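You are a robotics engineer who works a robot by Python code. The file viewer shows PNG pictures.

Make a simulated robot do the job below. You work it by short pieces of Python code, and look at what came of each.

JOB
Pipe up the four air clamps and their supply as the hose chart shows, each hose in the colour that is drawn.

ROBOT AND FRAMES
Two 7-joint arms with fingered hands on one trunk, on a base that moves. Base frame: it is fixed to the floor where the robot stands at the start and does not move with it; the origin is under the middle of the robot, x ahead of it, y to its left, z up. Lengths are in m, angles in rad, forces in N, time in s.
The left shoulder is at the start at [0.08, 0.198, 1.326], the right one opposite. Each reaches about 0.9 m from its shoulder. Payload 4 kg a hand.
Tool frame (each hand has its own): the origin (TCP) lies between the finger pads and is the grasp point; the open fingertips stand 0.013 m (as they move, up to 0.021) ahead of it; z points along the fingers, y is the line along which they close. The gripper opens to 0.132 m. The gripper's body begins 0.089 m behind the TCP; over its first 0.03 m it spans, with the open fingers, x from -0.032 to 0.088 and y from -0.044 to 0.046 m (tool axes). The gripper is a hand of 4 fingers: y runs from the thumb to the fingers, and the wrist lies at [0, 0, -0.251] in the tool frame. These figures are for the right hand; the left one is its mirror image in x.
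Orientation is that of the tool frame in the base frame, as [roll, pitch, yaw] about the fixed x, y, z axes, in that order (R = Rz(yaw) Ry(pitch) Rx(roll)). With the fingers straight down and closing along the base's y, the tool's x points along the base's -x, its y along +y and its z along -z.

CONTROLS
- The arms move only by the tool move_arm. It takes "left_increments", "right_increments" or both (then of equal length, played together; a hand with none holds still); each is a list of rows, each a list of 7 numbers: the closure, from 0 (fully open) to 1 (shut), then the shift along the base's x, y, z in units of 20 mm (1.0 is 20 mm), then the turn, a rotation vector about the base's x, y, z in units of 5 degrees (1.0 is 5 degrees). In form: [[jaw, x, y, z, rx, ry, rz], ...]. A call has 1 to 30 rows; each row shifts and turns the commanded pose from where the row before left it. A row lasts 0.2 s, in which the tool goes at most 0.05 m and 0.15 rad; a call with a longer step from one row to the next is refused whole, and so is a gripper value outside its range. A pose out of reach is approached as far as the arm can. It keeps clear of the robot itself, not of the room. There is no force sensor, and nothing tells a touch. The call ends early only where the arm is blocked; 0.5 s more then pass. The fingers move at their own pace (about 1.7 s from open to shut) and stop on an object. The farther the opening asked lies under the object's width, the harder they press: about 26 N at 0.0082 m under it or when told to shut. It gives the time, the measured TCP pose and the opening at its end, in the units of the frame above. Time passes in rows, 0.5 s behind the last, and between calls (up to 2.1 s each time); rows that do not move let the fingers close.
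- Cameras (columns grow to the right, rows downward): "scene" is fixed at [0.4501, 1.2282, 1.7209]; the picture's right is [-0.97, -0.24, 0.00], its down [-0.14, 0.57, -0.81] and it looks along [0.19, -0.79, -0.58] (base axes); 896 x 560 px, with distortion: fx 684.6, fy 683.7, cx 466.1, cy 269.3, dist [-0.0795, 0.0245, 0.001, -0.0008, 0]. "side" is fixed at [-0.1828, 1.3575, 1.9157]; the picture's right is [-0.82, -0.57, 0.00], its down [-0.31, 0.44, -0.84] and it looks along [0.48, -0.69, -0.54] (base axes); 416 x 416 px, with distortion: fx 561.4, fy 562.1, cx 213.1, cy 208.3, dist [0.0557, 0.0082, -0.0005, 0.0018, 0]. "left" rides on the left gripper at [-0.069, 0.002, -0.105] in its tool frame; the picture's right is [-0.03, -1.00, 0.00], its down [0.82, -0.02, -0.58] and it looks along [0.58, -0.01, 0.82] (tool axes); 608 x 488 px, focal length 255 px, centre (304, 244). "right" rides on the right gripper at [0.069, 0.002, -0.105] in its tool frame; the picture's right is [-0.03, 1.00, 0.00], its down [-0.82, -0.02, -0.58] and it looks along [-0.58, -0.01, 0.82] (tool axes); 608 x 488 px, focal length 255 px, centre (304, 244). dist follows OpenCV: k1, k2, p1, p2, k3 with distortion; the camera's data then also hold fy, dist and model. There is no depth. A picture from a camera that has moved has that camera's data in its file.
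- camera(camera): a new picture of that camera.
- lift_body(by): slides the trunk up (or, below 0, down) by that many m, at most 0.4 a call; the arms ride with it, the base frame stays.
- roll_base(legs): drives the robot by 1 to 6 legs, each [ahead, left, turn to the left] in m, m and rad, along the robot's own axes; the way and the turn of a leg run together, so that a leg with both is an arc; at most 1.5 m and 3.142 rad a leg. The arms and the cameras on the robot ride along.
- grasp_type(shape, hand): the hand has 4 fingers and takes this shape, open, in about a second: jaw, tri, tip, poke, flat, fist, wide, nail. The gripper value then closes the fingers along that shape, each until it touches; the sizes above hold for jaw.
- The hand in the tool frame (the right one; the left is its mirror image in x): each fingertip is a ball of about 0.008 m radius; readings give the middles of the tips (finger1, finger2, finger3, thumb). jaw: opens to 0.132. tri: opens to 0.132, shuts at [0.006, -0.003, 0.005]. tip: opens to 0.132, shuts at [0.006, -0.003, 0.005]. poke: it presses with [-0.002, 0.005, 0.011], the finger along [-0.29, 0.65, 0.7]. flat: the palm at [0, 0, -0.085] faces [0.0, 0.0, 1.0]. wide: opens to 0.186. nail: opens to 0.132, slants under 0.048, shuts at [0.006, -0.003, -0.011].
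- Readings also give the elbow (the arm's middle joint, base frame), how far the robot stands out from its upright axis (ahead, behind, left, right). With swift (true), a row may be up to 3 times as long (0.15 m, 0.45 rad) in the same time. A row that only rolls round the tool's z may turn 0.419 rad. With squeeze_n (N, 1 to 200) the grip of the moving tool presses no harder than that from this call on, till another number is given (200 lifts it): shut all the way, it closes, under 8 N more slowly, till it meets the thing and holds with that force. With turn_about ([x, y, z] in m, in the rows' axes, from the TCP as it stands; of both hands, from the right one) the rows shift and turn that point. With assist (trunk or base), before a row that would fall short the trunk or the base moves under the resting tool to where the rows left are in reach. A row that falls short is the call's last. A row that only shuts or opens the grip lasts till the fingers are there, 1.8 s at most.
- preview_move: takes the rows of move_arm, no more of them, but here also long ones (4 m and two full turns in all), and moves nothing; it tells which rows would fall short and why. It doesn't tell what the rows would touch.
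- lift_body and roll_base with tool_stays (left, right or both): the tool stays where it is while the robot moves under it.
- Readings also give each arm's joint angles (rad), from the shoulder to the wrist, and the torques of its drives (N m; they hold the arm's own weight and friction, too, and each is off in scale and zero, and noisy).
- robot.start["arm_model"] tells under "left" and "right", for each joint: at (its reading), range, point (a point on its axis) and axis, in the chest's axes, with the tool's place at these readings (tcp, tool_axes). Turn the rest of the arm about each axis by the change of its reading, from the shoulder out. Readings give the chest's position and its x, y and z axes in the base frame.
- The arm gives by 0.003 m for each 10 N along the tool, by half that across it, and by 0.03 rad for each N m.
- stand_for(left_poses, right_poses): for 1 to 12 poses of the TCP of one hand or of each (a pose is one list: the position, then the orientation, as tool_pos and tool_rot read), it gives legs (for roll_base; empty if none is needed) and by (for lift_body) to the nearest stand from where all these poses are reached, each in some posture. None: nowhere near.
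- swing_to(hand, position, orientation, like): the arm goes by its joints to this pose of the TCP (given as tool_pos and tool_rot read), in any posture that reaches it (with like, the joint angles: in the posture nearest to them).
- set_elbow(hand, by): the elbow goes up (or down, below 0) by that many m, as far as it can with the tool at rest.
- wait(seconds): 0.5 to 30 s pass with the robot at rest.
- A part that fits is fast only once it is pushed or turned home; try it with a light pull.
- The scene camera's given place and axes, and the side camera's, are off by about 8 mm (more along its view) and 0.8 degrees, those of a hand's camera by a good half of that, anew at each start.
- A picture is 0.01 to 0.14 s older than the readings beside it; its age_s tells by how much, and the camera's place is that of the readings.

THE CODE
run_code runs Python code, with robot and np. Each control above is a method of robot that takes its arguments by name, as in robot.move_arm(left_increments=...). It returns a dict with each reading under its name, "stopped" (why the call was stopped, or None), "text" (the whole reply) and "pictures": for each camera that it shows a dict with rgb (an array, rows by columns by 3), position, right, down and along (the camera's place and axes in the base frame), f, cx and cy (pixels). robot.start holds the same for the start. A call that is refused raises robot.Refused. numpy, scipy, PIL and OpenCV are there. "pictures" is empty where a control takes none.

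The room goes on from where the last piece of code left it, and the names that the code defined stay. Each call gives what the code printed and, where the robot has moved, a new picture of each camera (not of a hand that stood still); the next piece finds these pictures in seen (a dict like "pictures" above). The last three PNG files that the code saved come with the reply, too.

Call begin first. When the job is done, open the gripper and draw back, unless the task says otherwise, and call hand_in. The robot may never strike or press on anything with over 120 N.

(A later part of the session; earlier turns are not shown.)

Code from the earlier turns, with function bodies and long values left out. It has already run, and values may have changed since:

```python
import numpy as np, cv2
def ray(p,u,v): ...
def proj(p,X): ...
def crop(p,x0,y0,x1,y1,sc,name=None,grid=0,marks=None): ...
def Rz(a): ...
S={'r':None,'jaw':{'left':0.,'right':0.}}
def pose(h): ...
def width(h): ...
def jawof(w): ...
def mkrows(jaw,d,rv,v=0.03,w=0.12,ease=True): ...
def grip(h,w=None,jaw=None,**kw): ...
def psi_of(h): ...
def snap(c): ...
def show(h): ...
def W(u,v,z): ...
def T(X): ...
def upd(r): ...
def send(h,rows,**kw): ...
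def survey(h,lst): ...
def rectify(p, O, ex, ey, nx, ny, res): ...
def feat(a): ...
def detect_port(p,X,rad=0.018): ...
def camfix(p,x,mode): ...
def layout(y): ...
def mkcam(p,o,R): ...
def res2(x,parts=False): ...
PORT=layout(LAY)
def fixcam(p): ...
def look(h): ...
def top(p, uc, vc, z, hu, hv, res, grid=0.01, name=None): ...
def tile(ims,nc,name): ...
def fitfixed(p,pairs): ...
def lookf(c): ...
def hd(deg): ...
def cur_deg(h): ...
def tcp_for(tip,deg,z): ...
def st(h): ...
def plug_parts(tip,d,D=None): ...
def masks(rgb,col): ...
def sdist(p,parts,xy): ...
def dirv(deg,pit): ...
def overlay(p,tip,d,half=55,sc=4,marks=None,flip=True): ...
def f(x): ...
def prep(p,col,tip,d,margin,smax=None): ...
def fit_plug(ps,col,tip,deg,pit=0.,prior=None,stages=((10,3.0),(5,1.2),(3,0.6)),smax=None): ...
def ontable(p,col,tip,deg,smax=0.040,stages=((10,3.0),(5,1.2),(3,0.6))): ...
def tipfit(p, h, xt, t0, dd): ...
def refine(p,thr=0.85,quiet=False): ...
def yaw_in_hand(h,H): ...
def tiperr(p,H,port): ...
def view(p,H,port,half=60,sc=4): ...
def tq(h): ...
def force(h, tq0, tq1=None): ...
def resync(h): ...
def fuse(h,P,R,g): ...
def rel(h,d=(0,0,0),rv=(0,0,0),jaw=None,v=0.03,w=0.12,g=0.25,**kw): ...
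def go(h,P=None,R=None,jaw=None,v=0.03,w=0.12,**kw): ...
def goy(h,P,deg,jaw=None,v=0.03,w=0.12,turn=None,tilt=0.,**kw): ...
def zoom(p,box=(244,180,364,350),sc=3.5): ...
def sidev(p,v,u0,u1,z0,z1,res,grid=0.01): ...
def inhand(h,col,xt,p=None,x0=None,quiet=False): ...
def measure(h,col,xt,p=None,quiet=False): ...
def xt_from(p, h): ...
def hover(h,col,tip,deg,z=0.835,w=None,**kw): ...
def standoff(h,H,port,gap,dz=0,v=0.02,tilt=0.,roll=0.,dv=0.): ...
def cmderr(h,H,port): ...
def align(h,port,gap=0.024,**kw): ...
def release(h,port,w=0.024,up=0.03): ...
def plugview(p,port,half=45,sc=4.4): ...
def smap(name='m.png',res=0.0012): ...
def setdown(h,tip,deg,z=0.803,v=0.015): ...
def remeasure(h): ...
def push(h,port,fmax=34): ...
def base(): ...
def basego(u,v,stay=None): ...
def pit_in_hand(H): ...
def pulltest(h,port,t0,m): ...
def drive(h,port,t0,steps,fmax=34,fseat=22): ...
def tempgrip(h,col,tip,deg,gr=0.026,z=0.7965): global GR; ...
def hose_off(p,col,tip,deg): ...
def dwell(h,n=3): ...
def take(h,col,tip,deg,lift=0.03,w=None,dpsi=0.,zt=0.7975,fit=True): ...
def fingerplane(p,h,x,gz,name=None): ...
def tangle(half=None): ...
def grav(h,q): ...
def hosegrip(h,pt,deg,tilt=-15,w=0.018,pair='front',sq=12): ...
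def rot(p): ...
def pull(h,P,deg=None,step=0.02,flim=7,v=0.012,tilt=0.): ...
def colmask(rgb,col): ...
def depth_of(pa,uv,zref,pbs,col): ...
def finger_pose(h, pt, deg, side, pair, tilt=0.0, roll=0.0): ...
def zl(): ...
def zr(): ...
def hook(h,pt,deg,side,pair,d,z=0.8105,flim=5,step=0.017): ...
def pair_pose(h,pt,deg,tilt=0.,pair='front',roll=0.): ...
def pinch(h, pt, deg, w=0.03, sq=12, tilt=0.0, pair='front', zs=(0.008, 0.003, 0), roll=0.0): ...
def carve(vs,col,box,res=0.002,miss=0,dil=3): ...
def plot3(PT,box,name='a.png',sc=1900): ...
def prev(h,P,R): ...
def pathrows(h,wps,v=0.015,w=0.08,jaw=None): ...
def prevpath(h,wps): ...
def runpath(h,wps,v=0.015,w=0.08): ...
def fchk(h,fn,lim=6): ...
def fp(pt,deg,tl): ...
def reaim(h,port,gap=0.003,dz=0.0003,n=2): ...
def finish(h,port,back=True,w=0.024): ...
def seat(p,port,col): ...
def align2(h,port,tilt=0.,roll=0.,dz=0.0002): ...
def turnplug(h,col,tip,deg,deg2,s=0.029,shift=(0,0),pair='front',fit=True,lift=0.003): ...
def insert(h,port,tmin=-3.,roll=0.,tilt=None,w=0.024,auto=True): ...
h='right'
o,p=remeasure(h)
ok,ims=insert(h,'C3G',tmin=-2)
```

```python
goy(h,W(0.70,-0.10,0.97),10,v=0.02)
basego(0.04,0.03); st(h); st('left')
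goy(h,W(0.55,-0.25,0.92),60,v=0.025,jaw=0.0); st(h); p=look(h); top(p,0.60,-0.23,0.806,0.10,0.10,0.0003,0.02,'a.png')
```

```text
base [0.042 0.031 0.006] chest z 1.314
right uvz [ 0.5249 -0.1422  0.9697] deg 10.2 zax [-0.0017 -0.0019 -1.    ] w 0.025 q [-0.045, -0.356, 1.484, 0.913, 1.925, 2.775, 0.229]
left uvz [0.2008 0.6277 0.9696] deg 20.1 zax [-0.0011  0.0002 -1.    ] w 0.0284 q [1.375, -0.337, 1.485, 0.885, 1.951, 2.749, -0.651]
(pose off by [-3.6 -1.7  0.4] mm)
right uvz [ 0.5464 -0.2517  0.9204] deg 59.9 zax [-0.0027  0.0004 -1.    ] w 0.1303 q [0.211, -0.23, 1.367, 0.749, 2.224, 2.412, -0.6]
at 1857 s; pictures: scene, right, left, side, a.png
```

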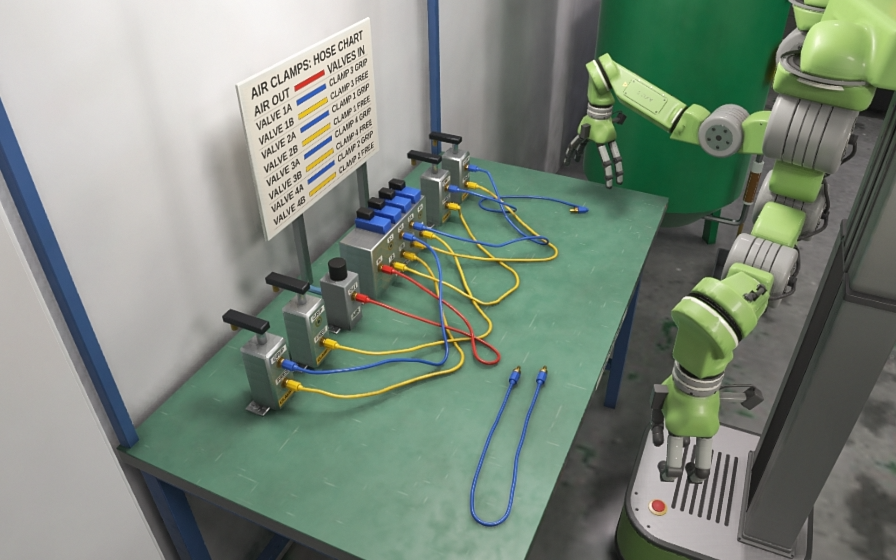

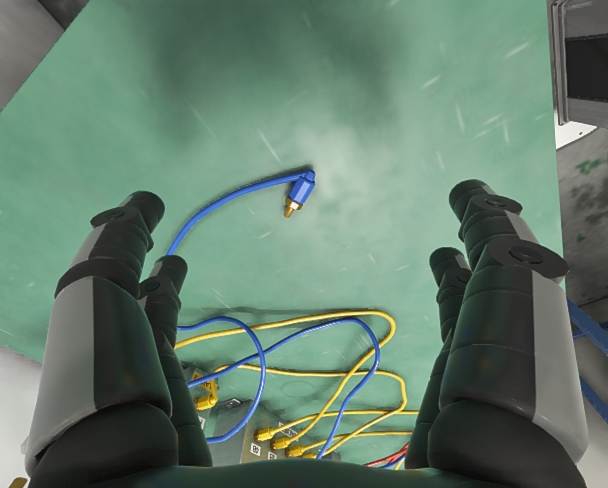

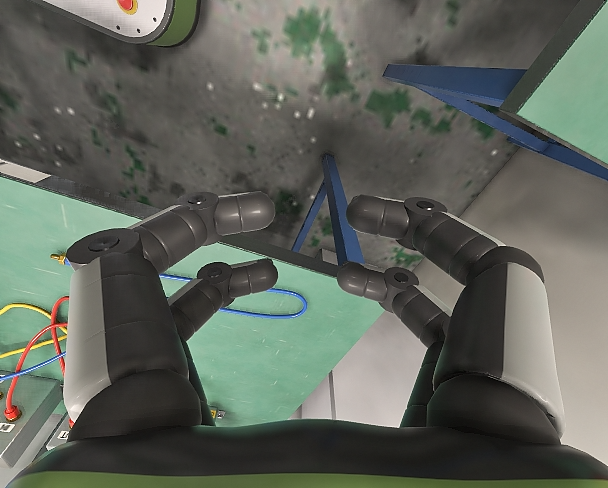

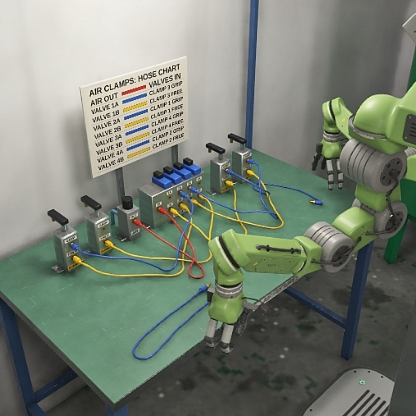

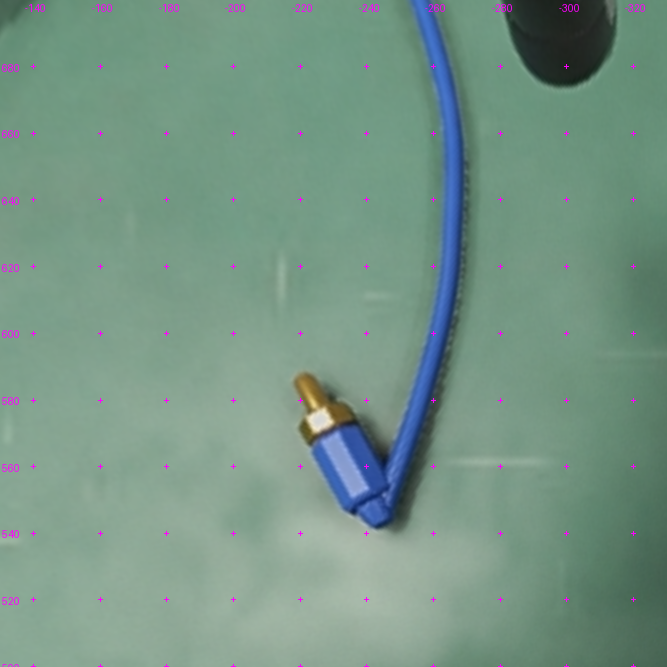

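```python
goy(h,W(0.60,-0.26,0.88),-8,jaw=jawof(0.03))
ok=pinch(h,(0.642,-0.266,0.8055),-3,pair='front',tilt=0); print(ok)
if ok:
    runpath(h,[((0.60,-0.27,0.86),0,0),((0.57,-0.28,0.93),0,10)],v=0.012)
    print(np.array(S['r'][h+'_fingertips'])[:,1]); print(prevpath(h,[((0.44,-0.29,0.94),25,10)]))
```

```text
dz 0 F [ 1.4  0.3 -4.1] gaps rear/front [0.0177 0.0171]
True
[ 0.0068  0.0077 -0.0085 -0.0085]
every row is in reach
at 1869 s; pictures: scene, right, side
```

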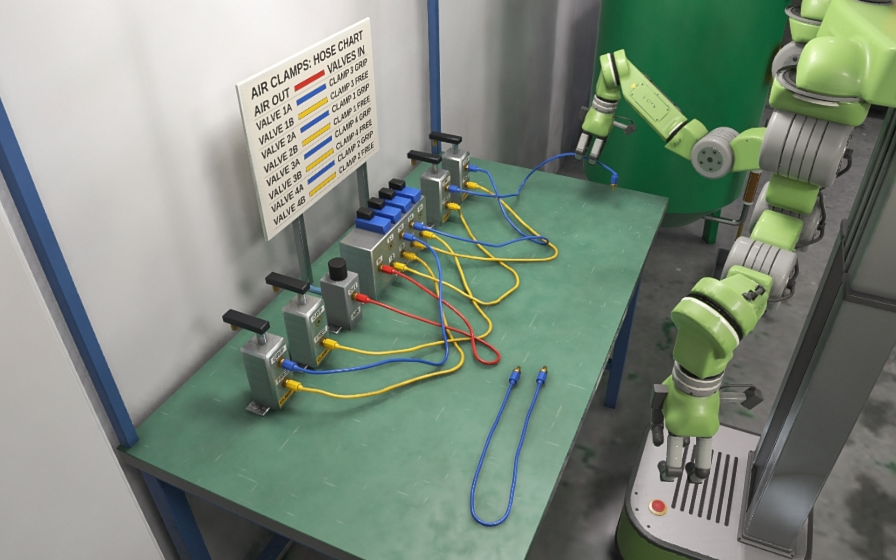

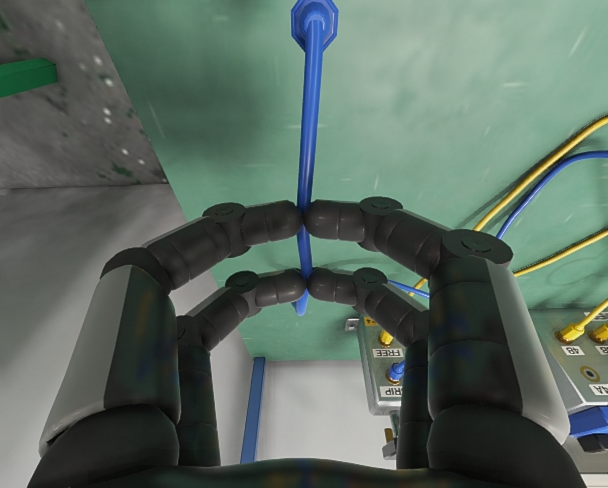

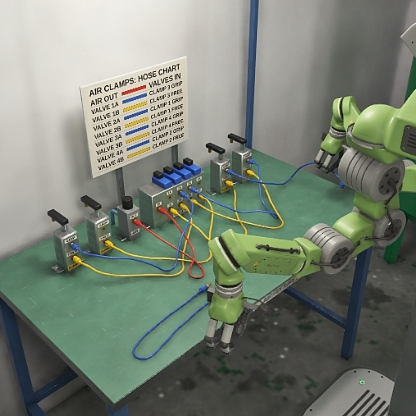

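```python
wps=[((0.52,-0.22,0.94),-20,10),((0.50,-0.12,0.94),-60,10),((0.50,-0.12,0.89),-60,10),((0.507,-0.133,0.865),-60,8),((0.52,-0.155,0.84),-60,5),((0.53,-0.175,0.818),-60,0)]
print(prevpath(h,wps)); runpath(h,wps,v=0.012); print(S['short']); p1=look(h)
grip(h,0.035); dwell(h,1); rel(h,(0,0,0.06),v=0.02)
goy(h,W(0.49,-0.10,0.91),20,v=0.025,jaw=0.0); p=look(h); top(p,0.50,-0.12,0.806,0.10,0.12,0.0003,0.02,'a.png'); smap()
```

```text
every row is in reach
False
at 1882 s; pictures: scene, right, side, a.png, m.png
```

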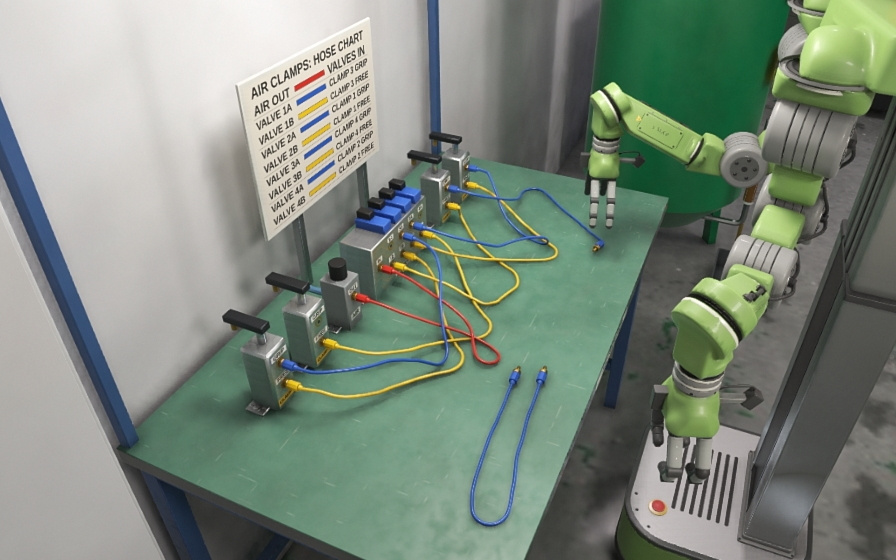

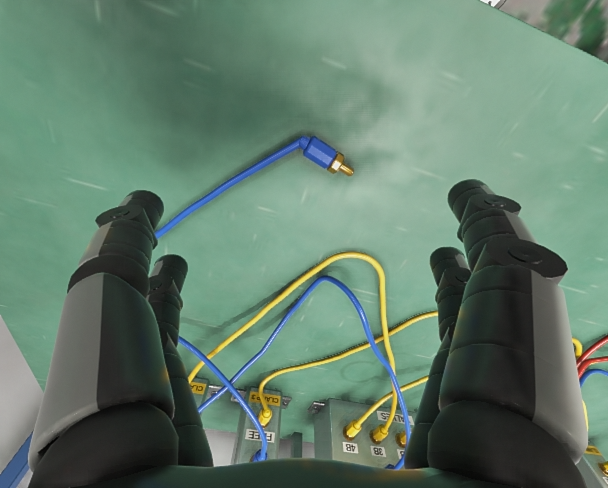

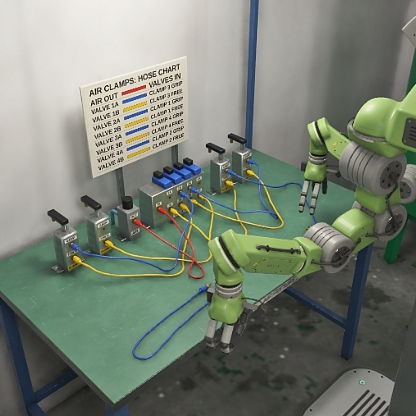

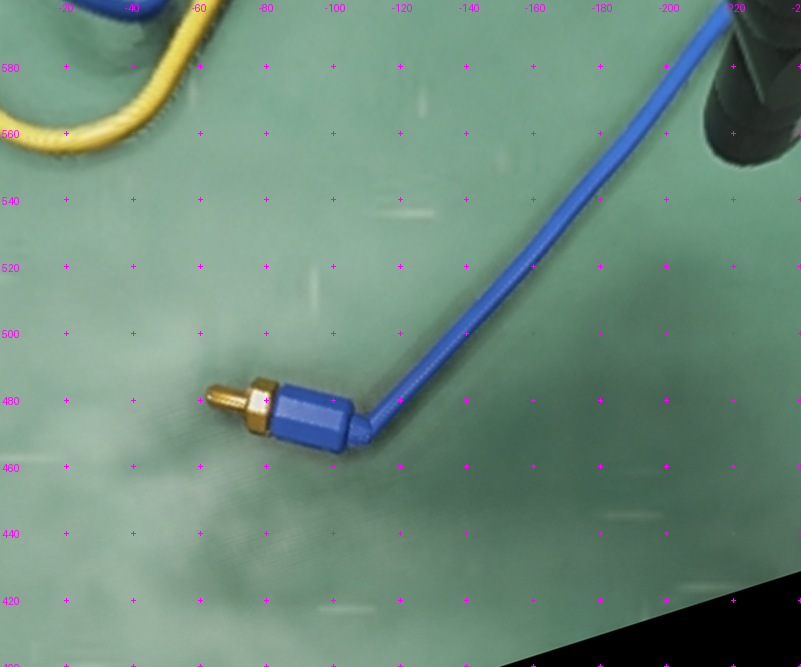

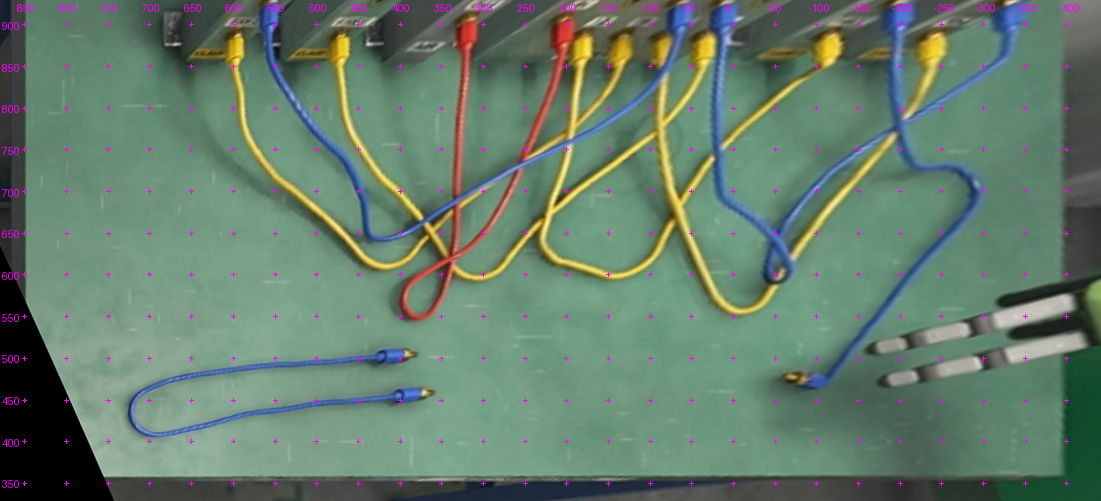

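```python
basego(-0.05,0.08,stay='right')
goy(h,tcp_for((0.482,-0.063),76,0.87),76,jaw=jawof(0.034))
tip2,ims=turnplug(h,'blue',(0.482,-0.063),76,127,shift=(0.0,0.01)); print(tip2,S['short']); tile(ims,2,'a.png')
if tip2 is not None:
    goy(h,tcp_for(tip2,127,0.845),127,v=0.015); p=look(h); top(p,0.47,-0.10,0.806,0.07,0.09,0.00025,0.01,'b.png'); st(h)
```

```text
base [-0.056  0.083  0.002] chest z 1.3064
plug [ 0.4795 -0.0641  0.808 ] deg 76.4 e 0.19
z 0.809 [ 0.1  0.6 -1.3] gaps rear/front 0.0125 0.0271
[ 0.4394 -0.0624] False
right uvz [ 0.4698 -0.1054  0.8463] deg 127.1 zax [ 0.0041  0.0006 -1.    ] w 0.0305 q [-0.019, -0.148, 1.145, 0.798, 2.339, 2.244, -1.426]
at 1903 s; pictures: scene, right, left, side, a.png, b.png
```

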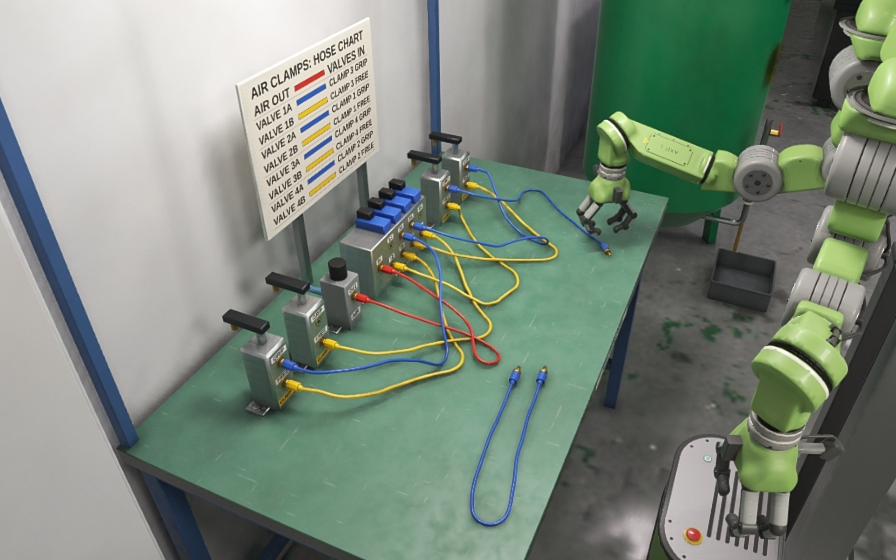

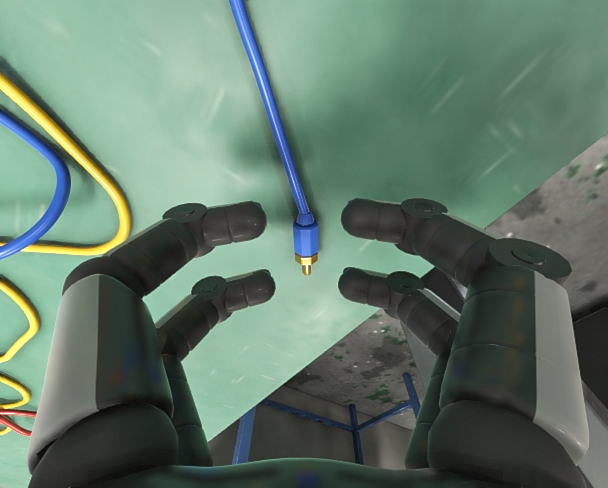

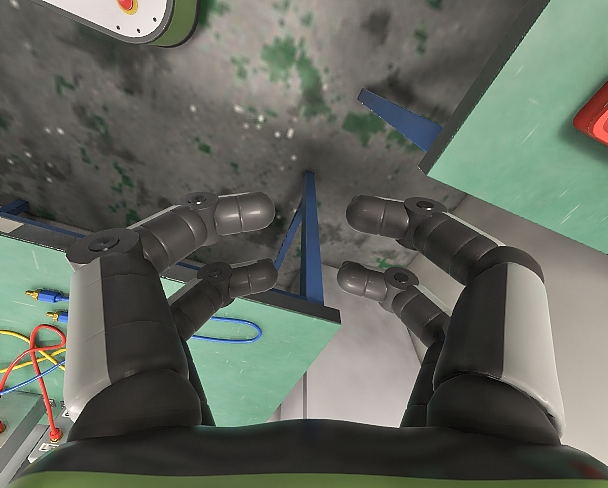

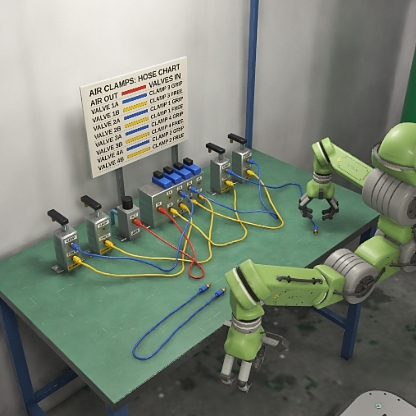

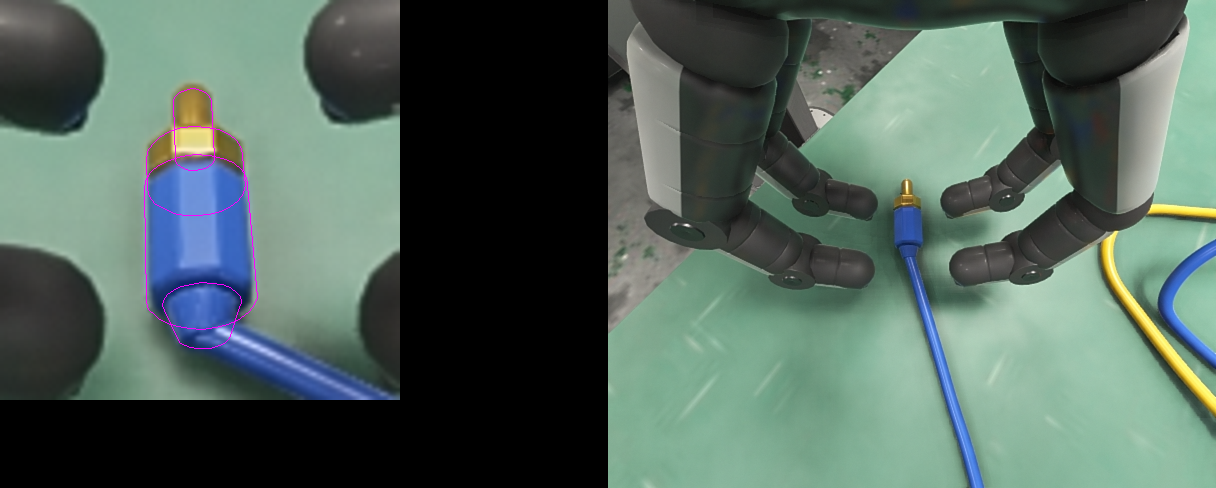

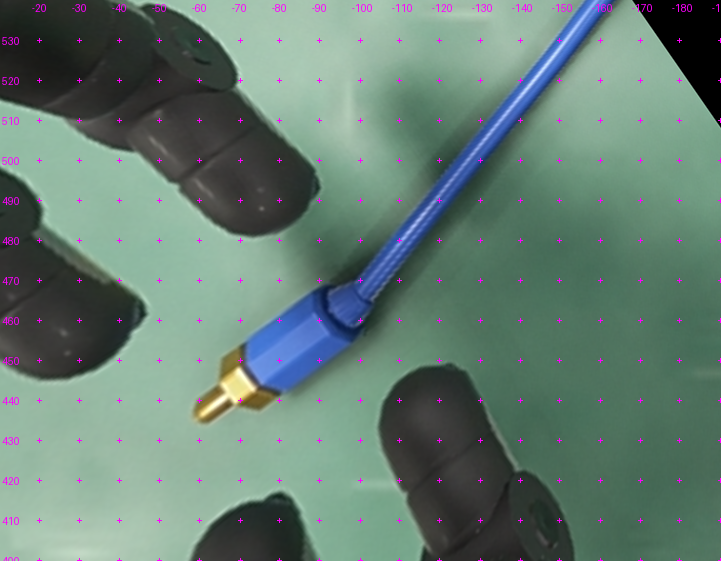

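```python
H,ims=take(h,'blue',(0.437,-0.061),127,lift=0.04,w=0.028,dpsi=2); tile(ims,3,'a.png'); print(S['short'],S['fitok']); st('left')
```

```text
plug [ 0.4394 -0.0624  0.808 ] deg 126.8 e 0.22
down: cmd z 0.7955 meas 0.7971 F [ 1.5  1.  -4. ] 
xt 0.0540
tip(tool) [-54.    1.6 -10.7] yaw 1.7 pit -0.1 e 0.25 0.08 
tips y [ 0.0068  0.0127 -0.0128 -0.0093]
False True
left uvz [0.1013 0.6741 0.9717] deg 20.1 zax [-0.0009  0.0024 -1.    ] w 0.0284 q [1.377, -0.346, 1.607, 0.789, 1.895, 2.81, -0.709]
at 1911 s; pictures: scene, right, side, a.png
```

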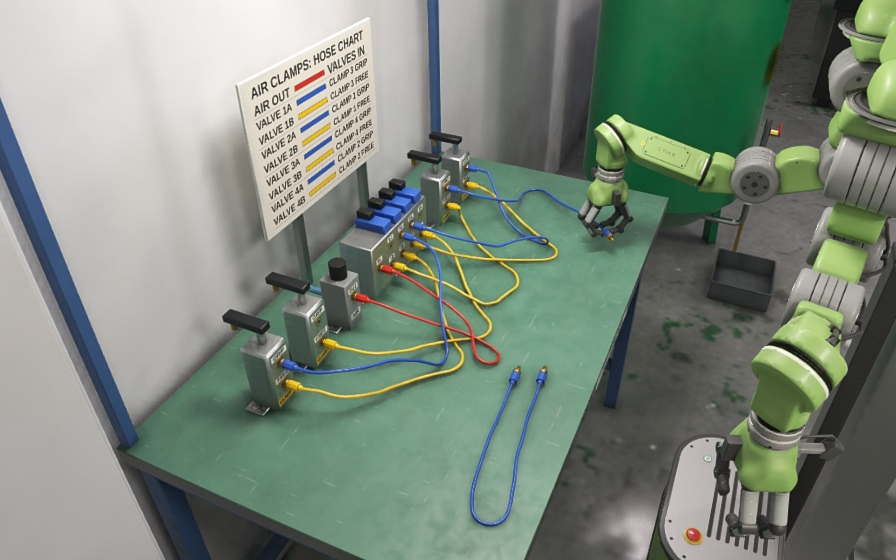

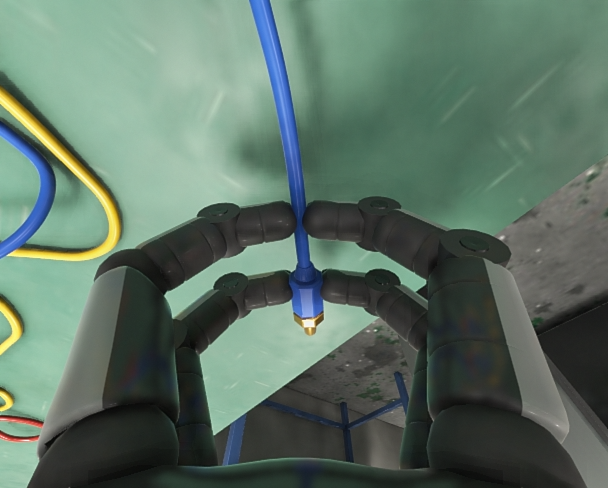

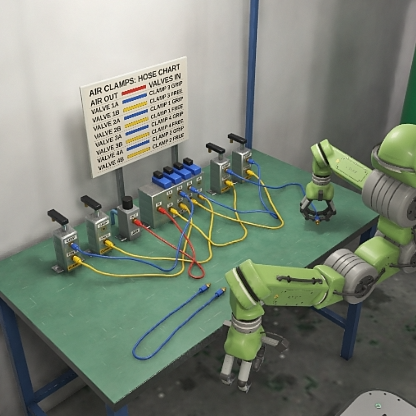

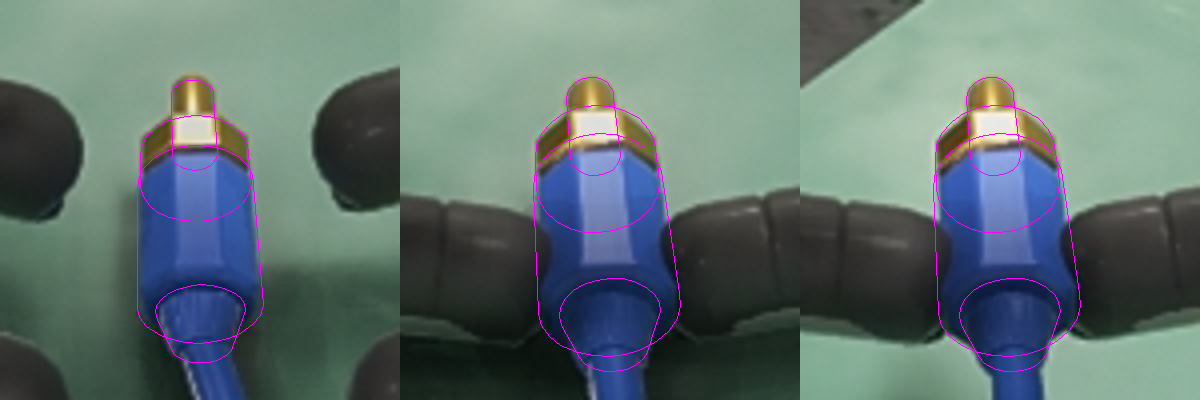

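```python
b=base(); goy('left',W(b[0]+0.27,b[1]+0.49,0.97),10,v=0.03)
runpath(h,[((0.47,-0.08,0.92),120,0),((0.48,0.03,0.955),100,0),((0.52,0.12,0.96),70,0)],v=0.015); print(S['short'])
basego(0.08,0.24,stay='right')
runpath(h,[((0.58,0.19,0.96),30,0),((0.64,0.23,0.955),0,0)],v=0.015); print(S['short'])
basego(0.22,0.25,stay='right'); st('left'); st(h); pa=look(h); smap()
```

```text
!! left hand out of reach, approached as far as the arm can row 3 (row 3: joint 3, 6 at its end (1 is at the shoulder); short by 0.016 m and 0.017 rad)
False
base [0.078 0.236 0.001] chest z 1.2927
False
base [0.223 0.25  0.006] chest z 1.2993
left uvz [0.4104 0.8165 0.9692] deg 17.0 zax [ 0.0063  0.0067 -1.    ] w 0.0284 q [1.278, -0.445, 1.566, 0.946, 1.862, 2.85, -0.696]
right uvz [0.6369 0.2267 0.9565] deg -0.2 zax [ 0.002   0.0006 -1.    ] w 0.0058 q [-0.473, -0.463, 1.515, 1.004, 1.881, 2.822, 0.792]
at 1928 s; pictures: scene, right, left, side, m.png
```

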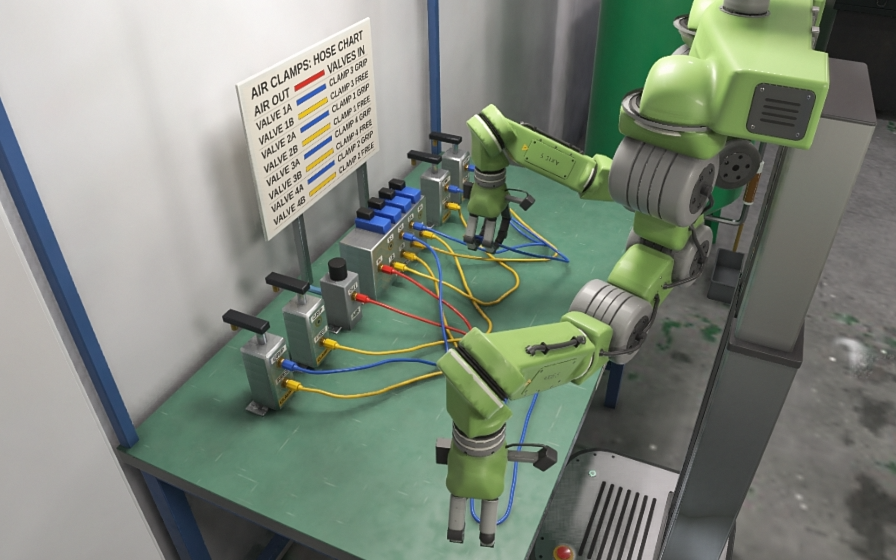

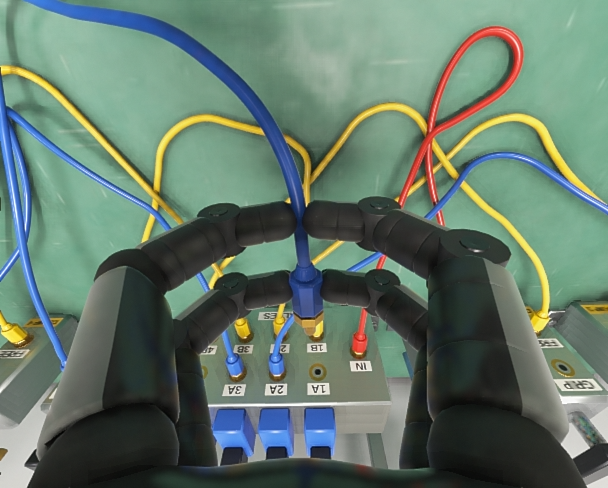

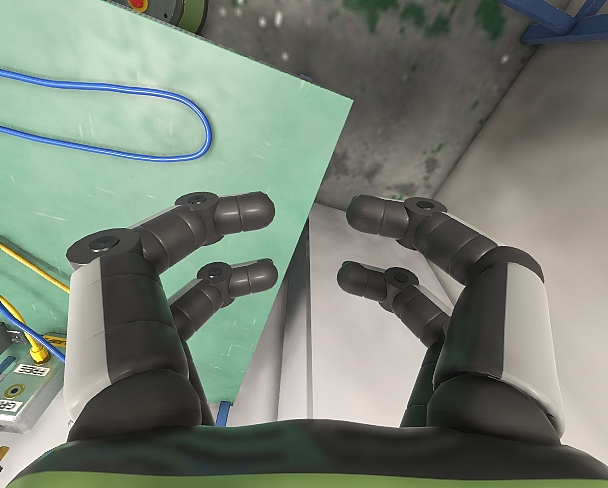

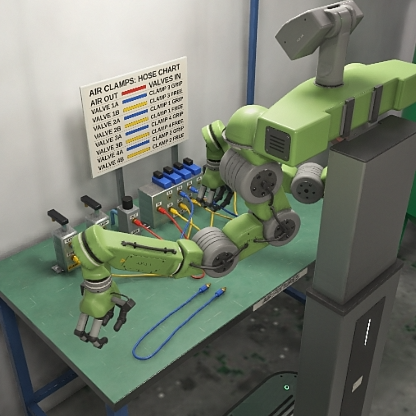

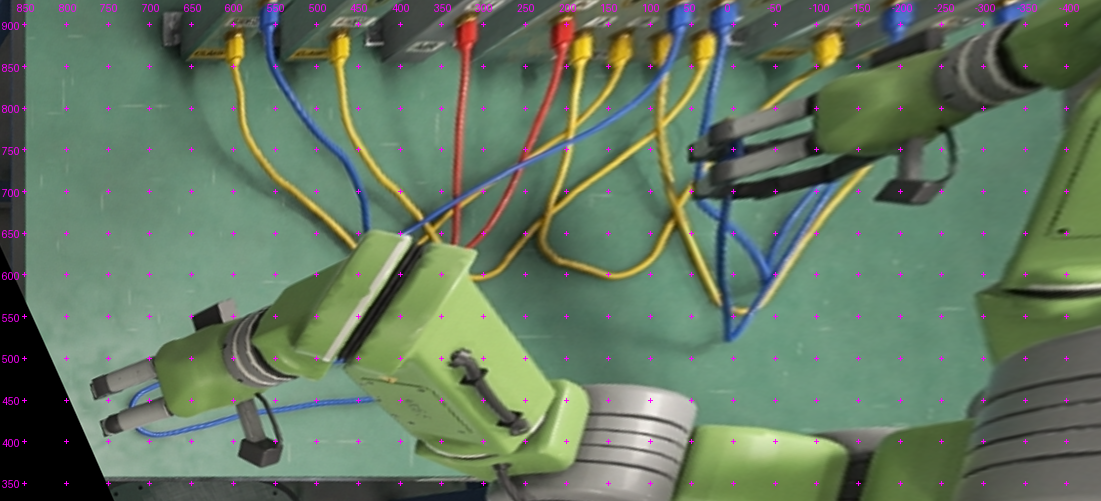

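```python
goy(h,W(0.70,0.262,0.925),0,v=0.012); o,pb=remeasure(h); o.save('a.png'); print(S['fitok'])
pa2=refine(pa); pb2=refine(pb)
crop(pa2,240,240,420,400,5,'b.png',grid=20); crop(pb2,200,200,420,420,4,'c.png',grid=20)
```

```text
tip(tool) [-54.    1.4 -10.7] yaw 2.1 pit -0.2 e 0.40 0.12 BAD FIT
tips y [ 0.0068  0.0127 -0.0128 -0.0093]
False
ports [('C2G', 0.87), ('1A', 0.92)] corr [ 0.   0.3 -0.1  0.2  0.1  0.2]
ports [('1A', 0.96)] corr [ 0.3  0.1  0.7 -0.1 -0.6  0.2]
at 1931 s; pictures: scene, right, side, a.png, b.png, c.png
```

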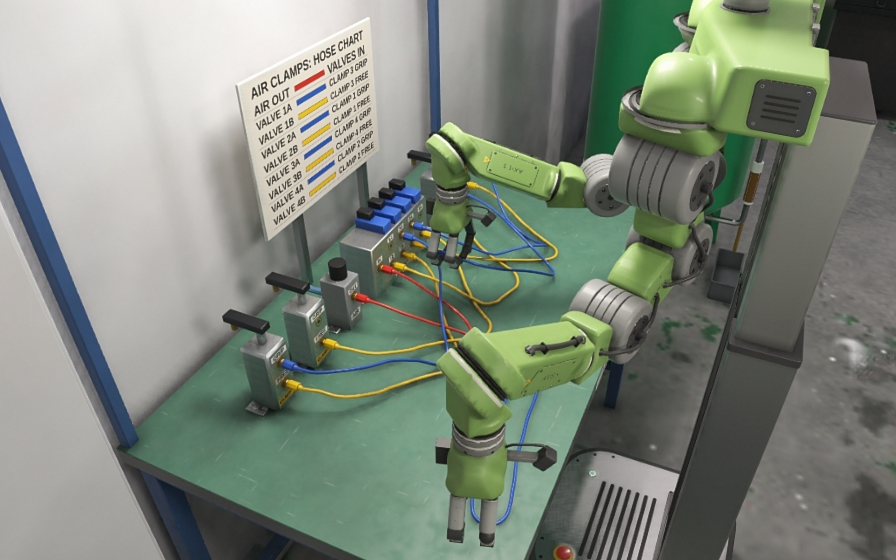

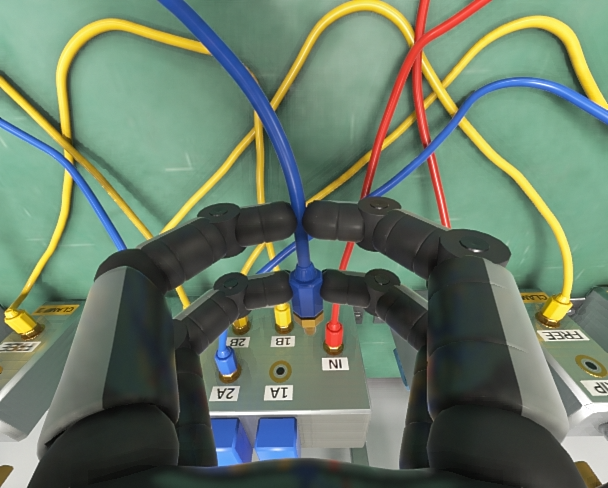

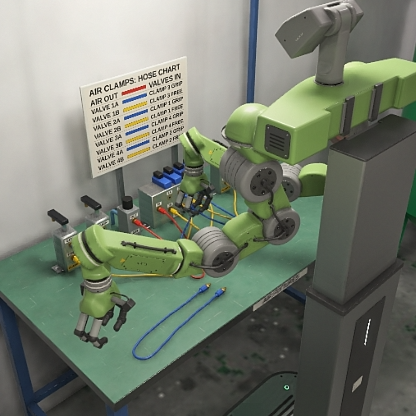

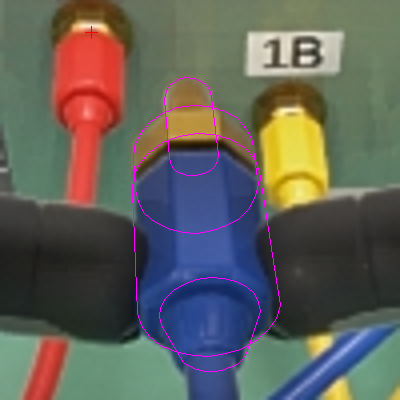

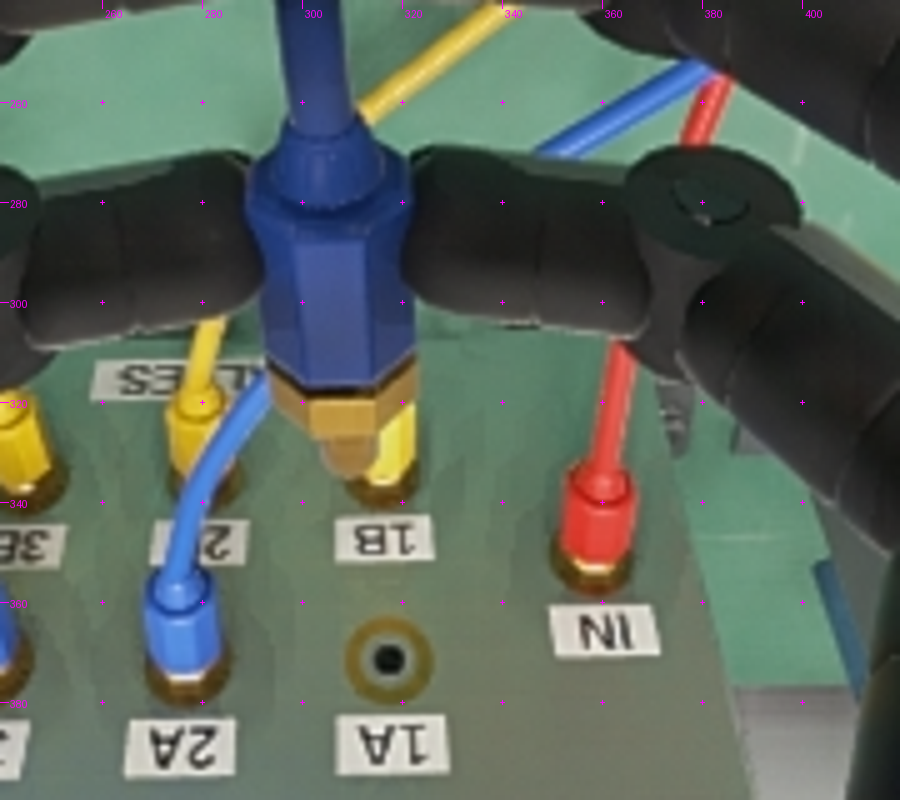

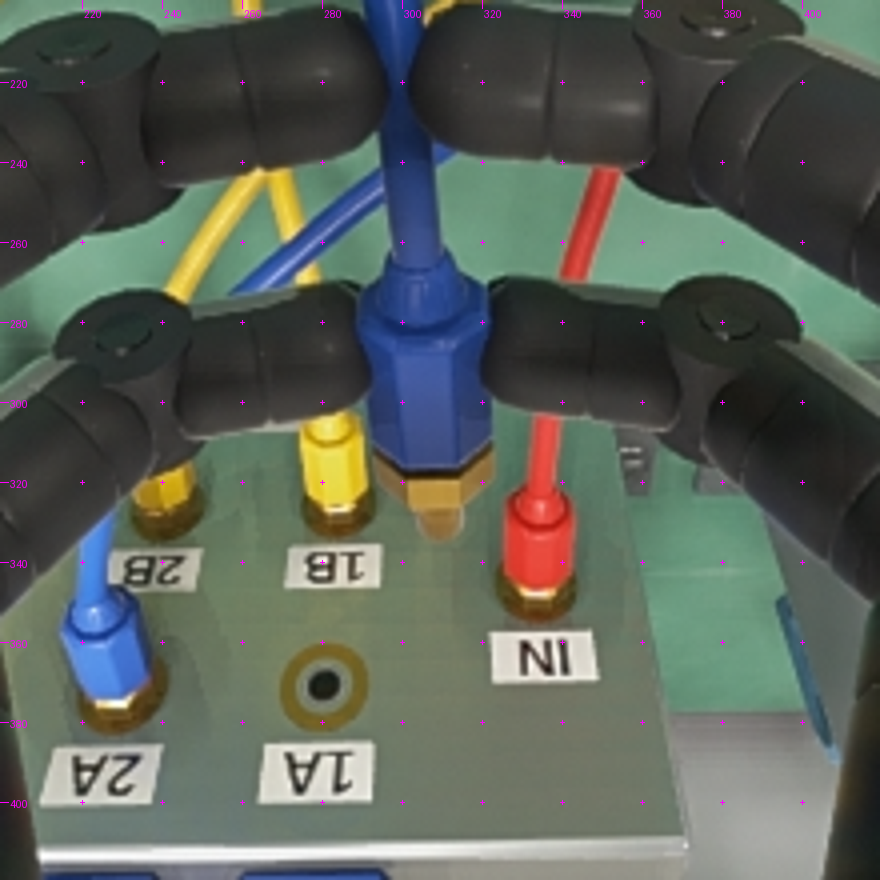

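```python
def depth_px(pa,px,pbs,col,z0=0.80,z1=0.93):
    o,r=ray(pa,*px); zs=np.arange(z0,z1,0.001); Xs=o+r*((zs-o[2])/r[2])[:,None]; hit=np.ones(len(zs),bool)
    for pb in pbs:
        q=proj(pb,Xs).round().astype(int); m=colmask(pb['rgb'],col); hit&=m[np.clip(q[:,1],0,m.shape[0]-1),np.clip(q[:,0],0,m.shape[1]-1)]
    runs=np.split(np.where(hit)[0],np.where(np.diff(np.where(hit)[0])>1)[0]+1)
    print(px,[(T(Xs[r].mean(0)).round(3).tolist(),len(r)) for r in runs if len(r)])
s=lookf('scene')
for px in [(277,342),(281,330),(288,319),(352,268),(365,261),(378,254)]: depth_px(pa2,px,[pb2],'blue')
for px in [(264,270),(280,258),(292,249),(380,191)]: depth_px(pb2,px,[pa2],'blue')
print(T(PORT['IN']),T(PORT['1A']))
```

```text
(277, 342) [([0.812, 0.19, 0.893], 12)]
(281, 330) []
(288, 319) []
(352, 268) [([0.689, 0.26, 0.916], 17)]
(365, 261) []
(378, 254) []
(264, 270) [([0.774, 0.224, 0.856], 113)]
(280, 258) [([0.778, 0.235, 0.834], 70)]
(292, 249) []
(380, 191) []
[0.8598 0.2843 0.8747] [0.8598 0.2333 0.8997]
at 1931 s; pictures: none, as the robot has not moved
```

```python
poly=np.array([(0.88,0.068),(0.855,0.078),(0.82,0.11),(0.78,0.165),(0.75,0.228),(0.70,0.322),(0.66,0.385)])
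pl=np.concatenate([np.linspace(poly[i],poly[i+1],40) for i in range(len(poly)-1)])
oc=s['position']
for pp,pxs in ((pa2,[(281,330),(288,319),(352,268),(378,254)]),(pb2,[(264,270),(292,249),(380,191),(430,150)])):
  for px in pxs:
    o,r=ray(pp,*px); zs=np.arange(0.81,0.91,0.001); Xs=o+r*((zs-o[2])/r[2])[:,None]
    A=np.array([T(oc+(X-oc)*(0.808-oc[2])/(X[2]-oc[2]))[:2] for X in Xs]); dd=np.linalg.norm(A[:,None]-pl[None],axis=2).min(1); i=dd.argmin(); print(px,T(Xs[i]).round(3),dd[i].round(4))
```

```text
(281, 330) [0.789 0.197 0.894] 0.0004
(288, 319) [0.777 0.205 0.89 ] 0.0007
(352, 268) [0.729 0.269 0.87 ] 0.0006
(378, 254) [0.716 0.294 0.865] 0.0005
(264, 270) [0.753 0.23  0.881] 0.0003
(292, 249) [0.737 0.252 0.877] 0.0007
(380, 191) [0.705 0.316 0.854] 0.0005
(430, 150) [0.683 0.354 0.835] 0.0004
at 1931 s; pictures: none, as the robot has not moved
```

```python
goy(h,W(0.775,0.236,0.92),-2,v=0.012)
ok,ims=insert(h,'1A',roll=-8,w=0.022); tile(ims,2,'a.png')
```

```text
tilt -0.3
err [-21.5   1.2   0.6]; err [-9.4 -0.5 -0. ]; err [-5.7  0.2  0. ]; 
2/2.5:0(-0,-0) 5/4.2:3(0,0) 8/4.8:8(1,-2) 11/7.8:9(1,-1) 14/8.5:13(0,-2) 16/10.2:15(0,-1) 18/13.5:14(1,-2) 20/14.0:16(0,-1) 22/14.2:18(1,-1) 24/14.5:23(2,0)
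pull: cmd 10.0 depth 13.5 F [-5.  -1.7  3.6]
1A OK
at 1951 s; pictures: scene, right, side, a.png
```

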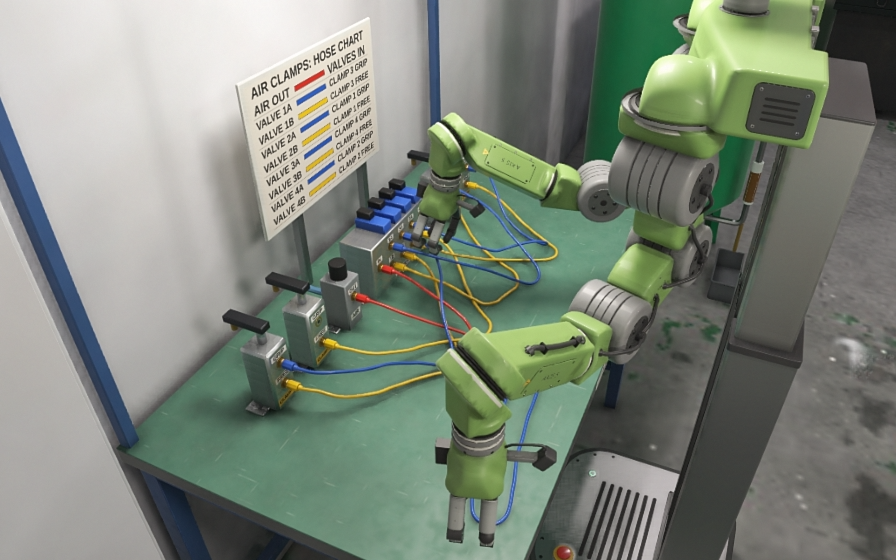

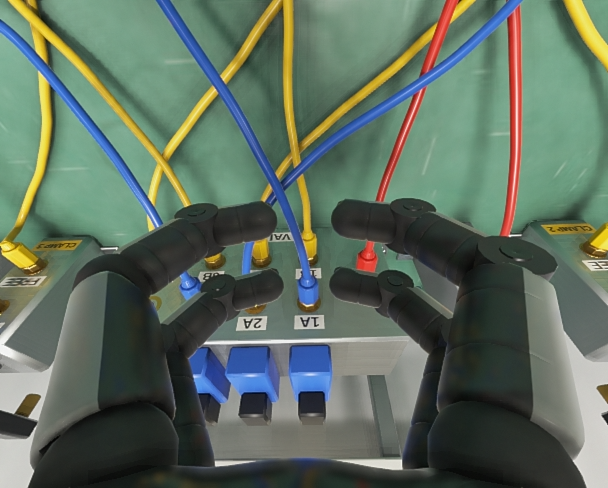

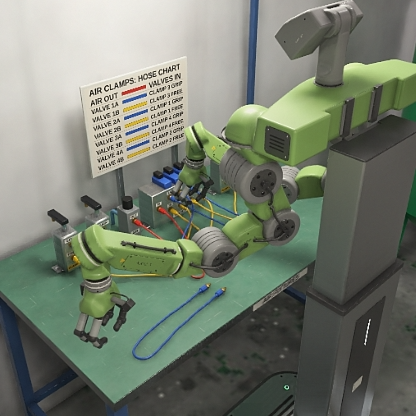

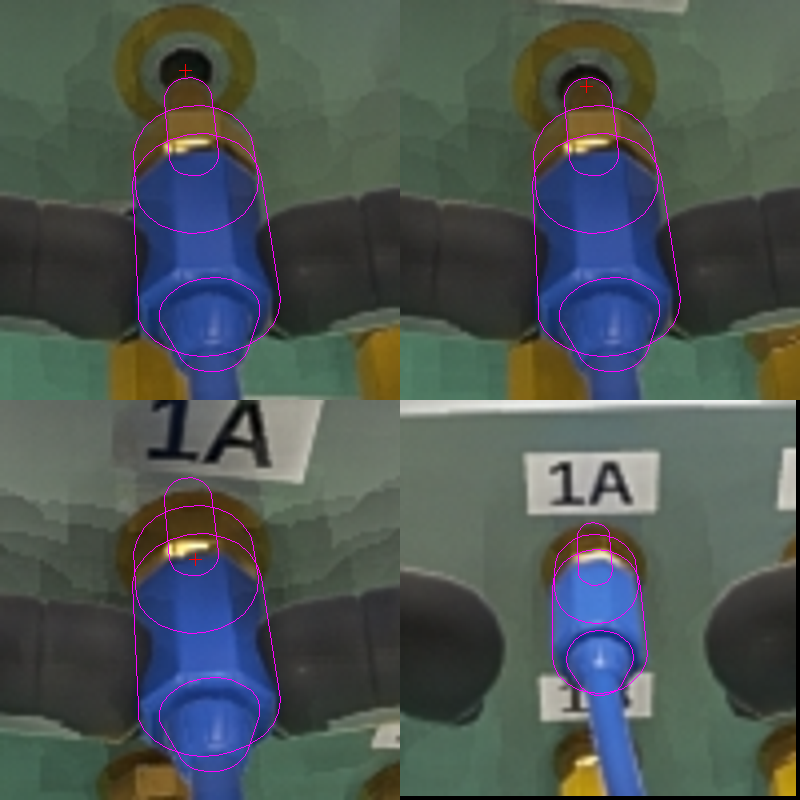

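```python
goy(h,W(0.70,0.20,0.96),0,v=0.02,tilt=5)
runpath(h,[((0.66,0.0,0.965),0,5),((0.58,-0.12,0.965),0,5)],v=0.03); print(S['short'])
runpath('left',[((0.55,0.72,0.955),0,0)],v=0.03); print(S['short'])
basego(-0.03,0.25); h='left'
goy(h,W(0.49,0.47,0.90),-90,v=0.03,jaw=0.0); st(h); p=look(h); top(p,0.49,0.43,0.806,0.09,0.11,0.00028,0.01,'a.png'); smap()
```

```text
!! right hand out of reach, approached as far as the arm can row 12 (row 12: the arm would meet the robot's body; short by 0.018 m and 0.0 rad)
True
False
base [-0.028  0.25   0.004] chest z 1.2962
left uvz [0.4902 0.4699 0.8973] deg -89.8 zax [-0.0004  0.001  -1.    ] w 0.1311 q [0.042, -0.154, 1.197, 0.881, 2.164, 2.491, -1.023]
at 1963 s; pictures: scene, right, left, side, a.png, m.png
```

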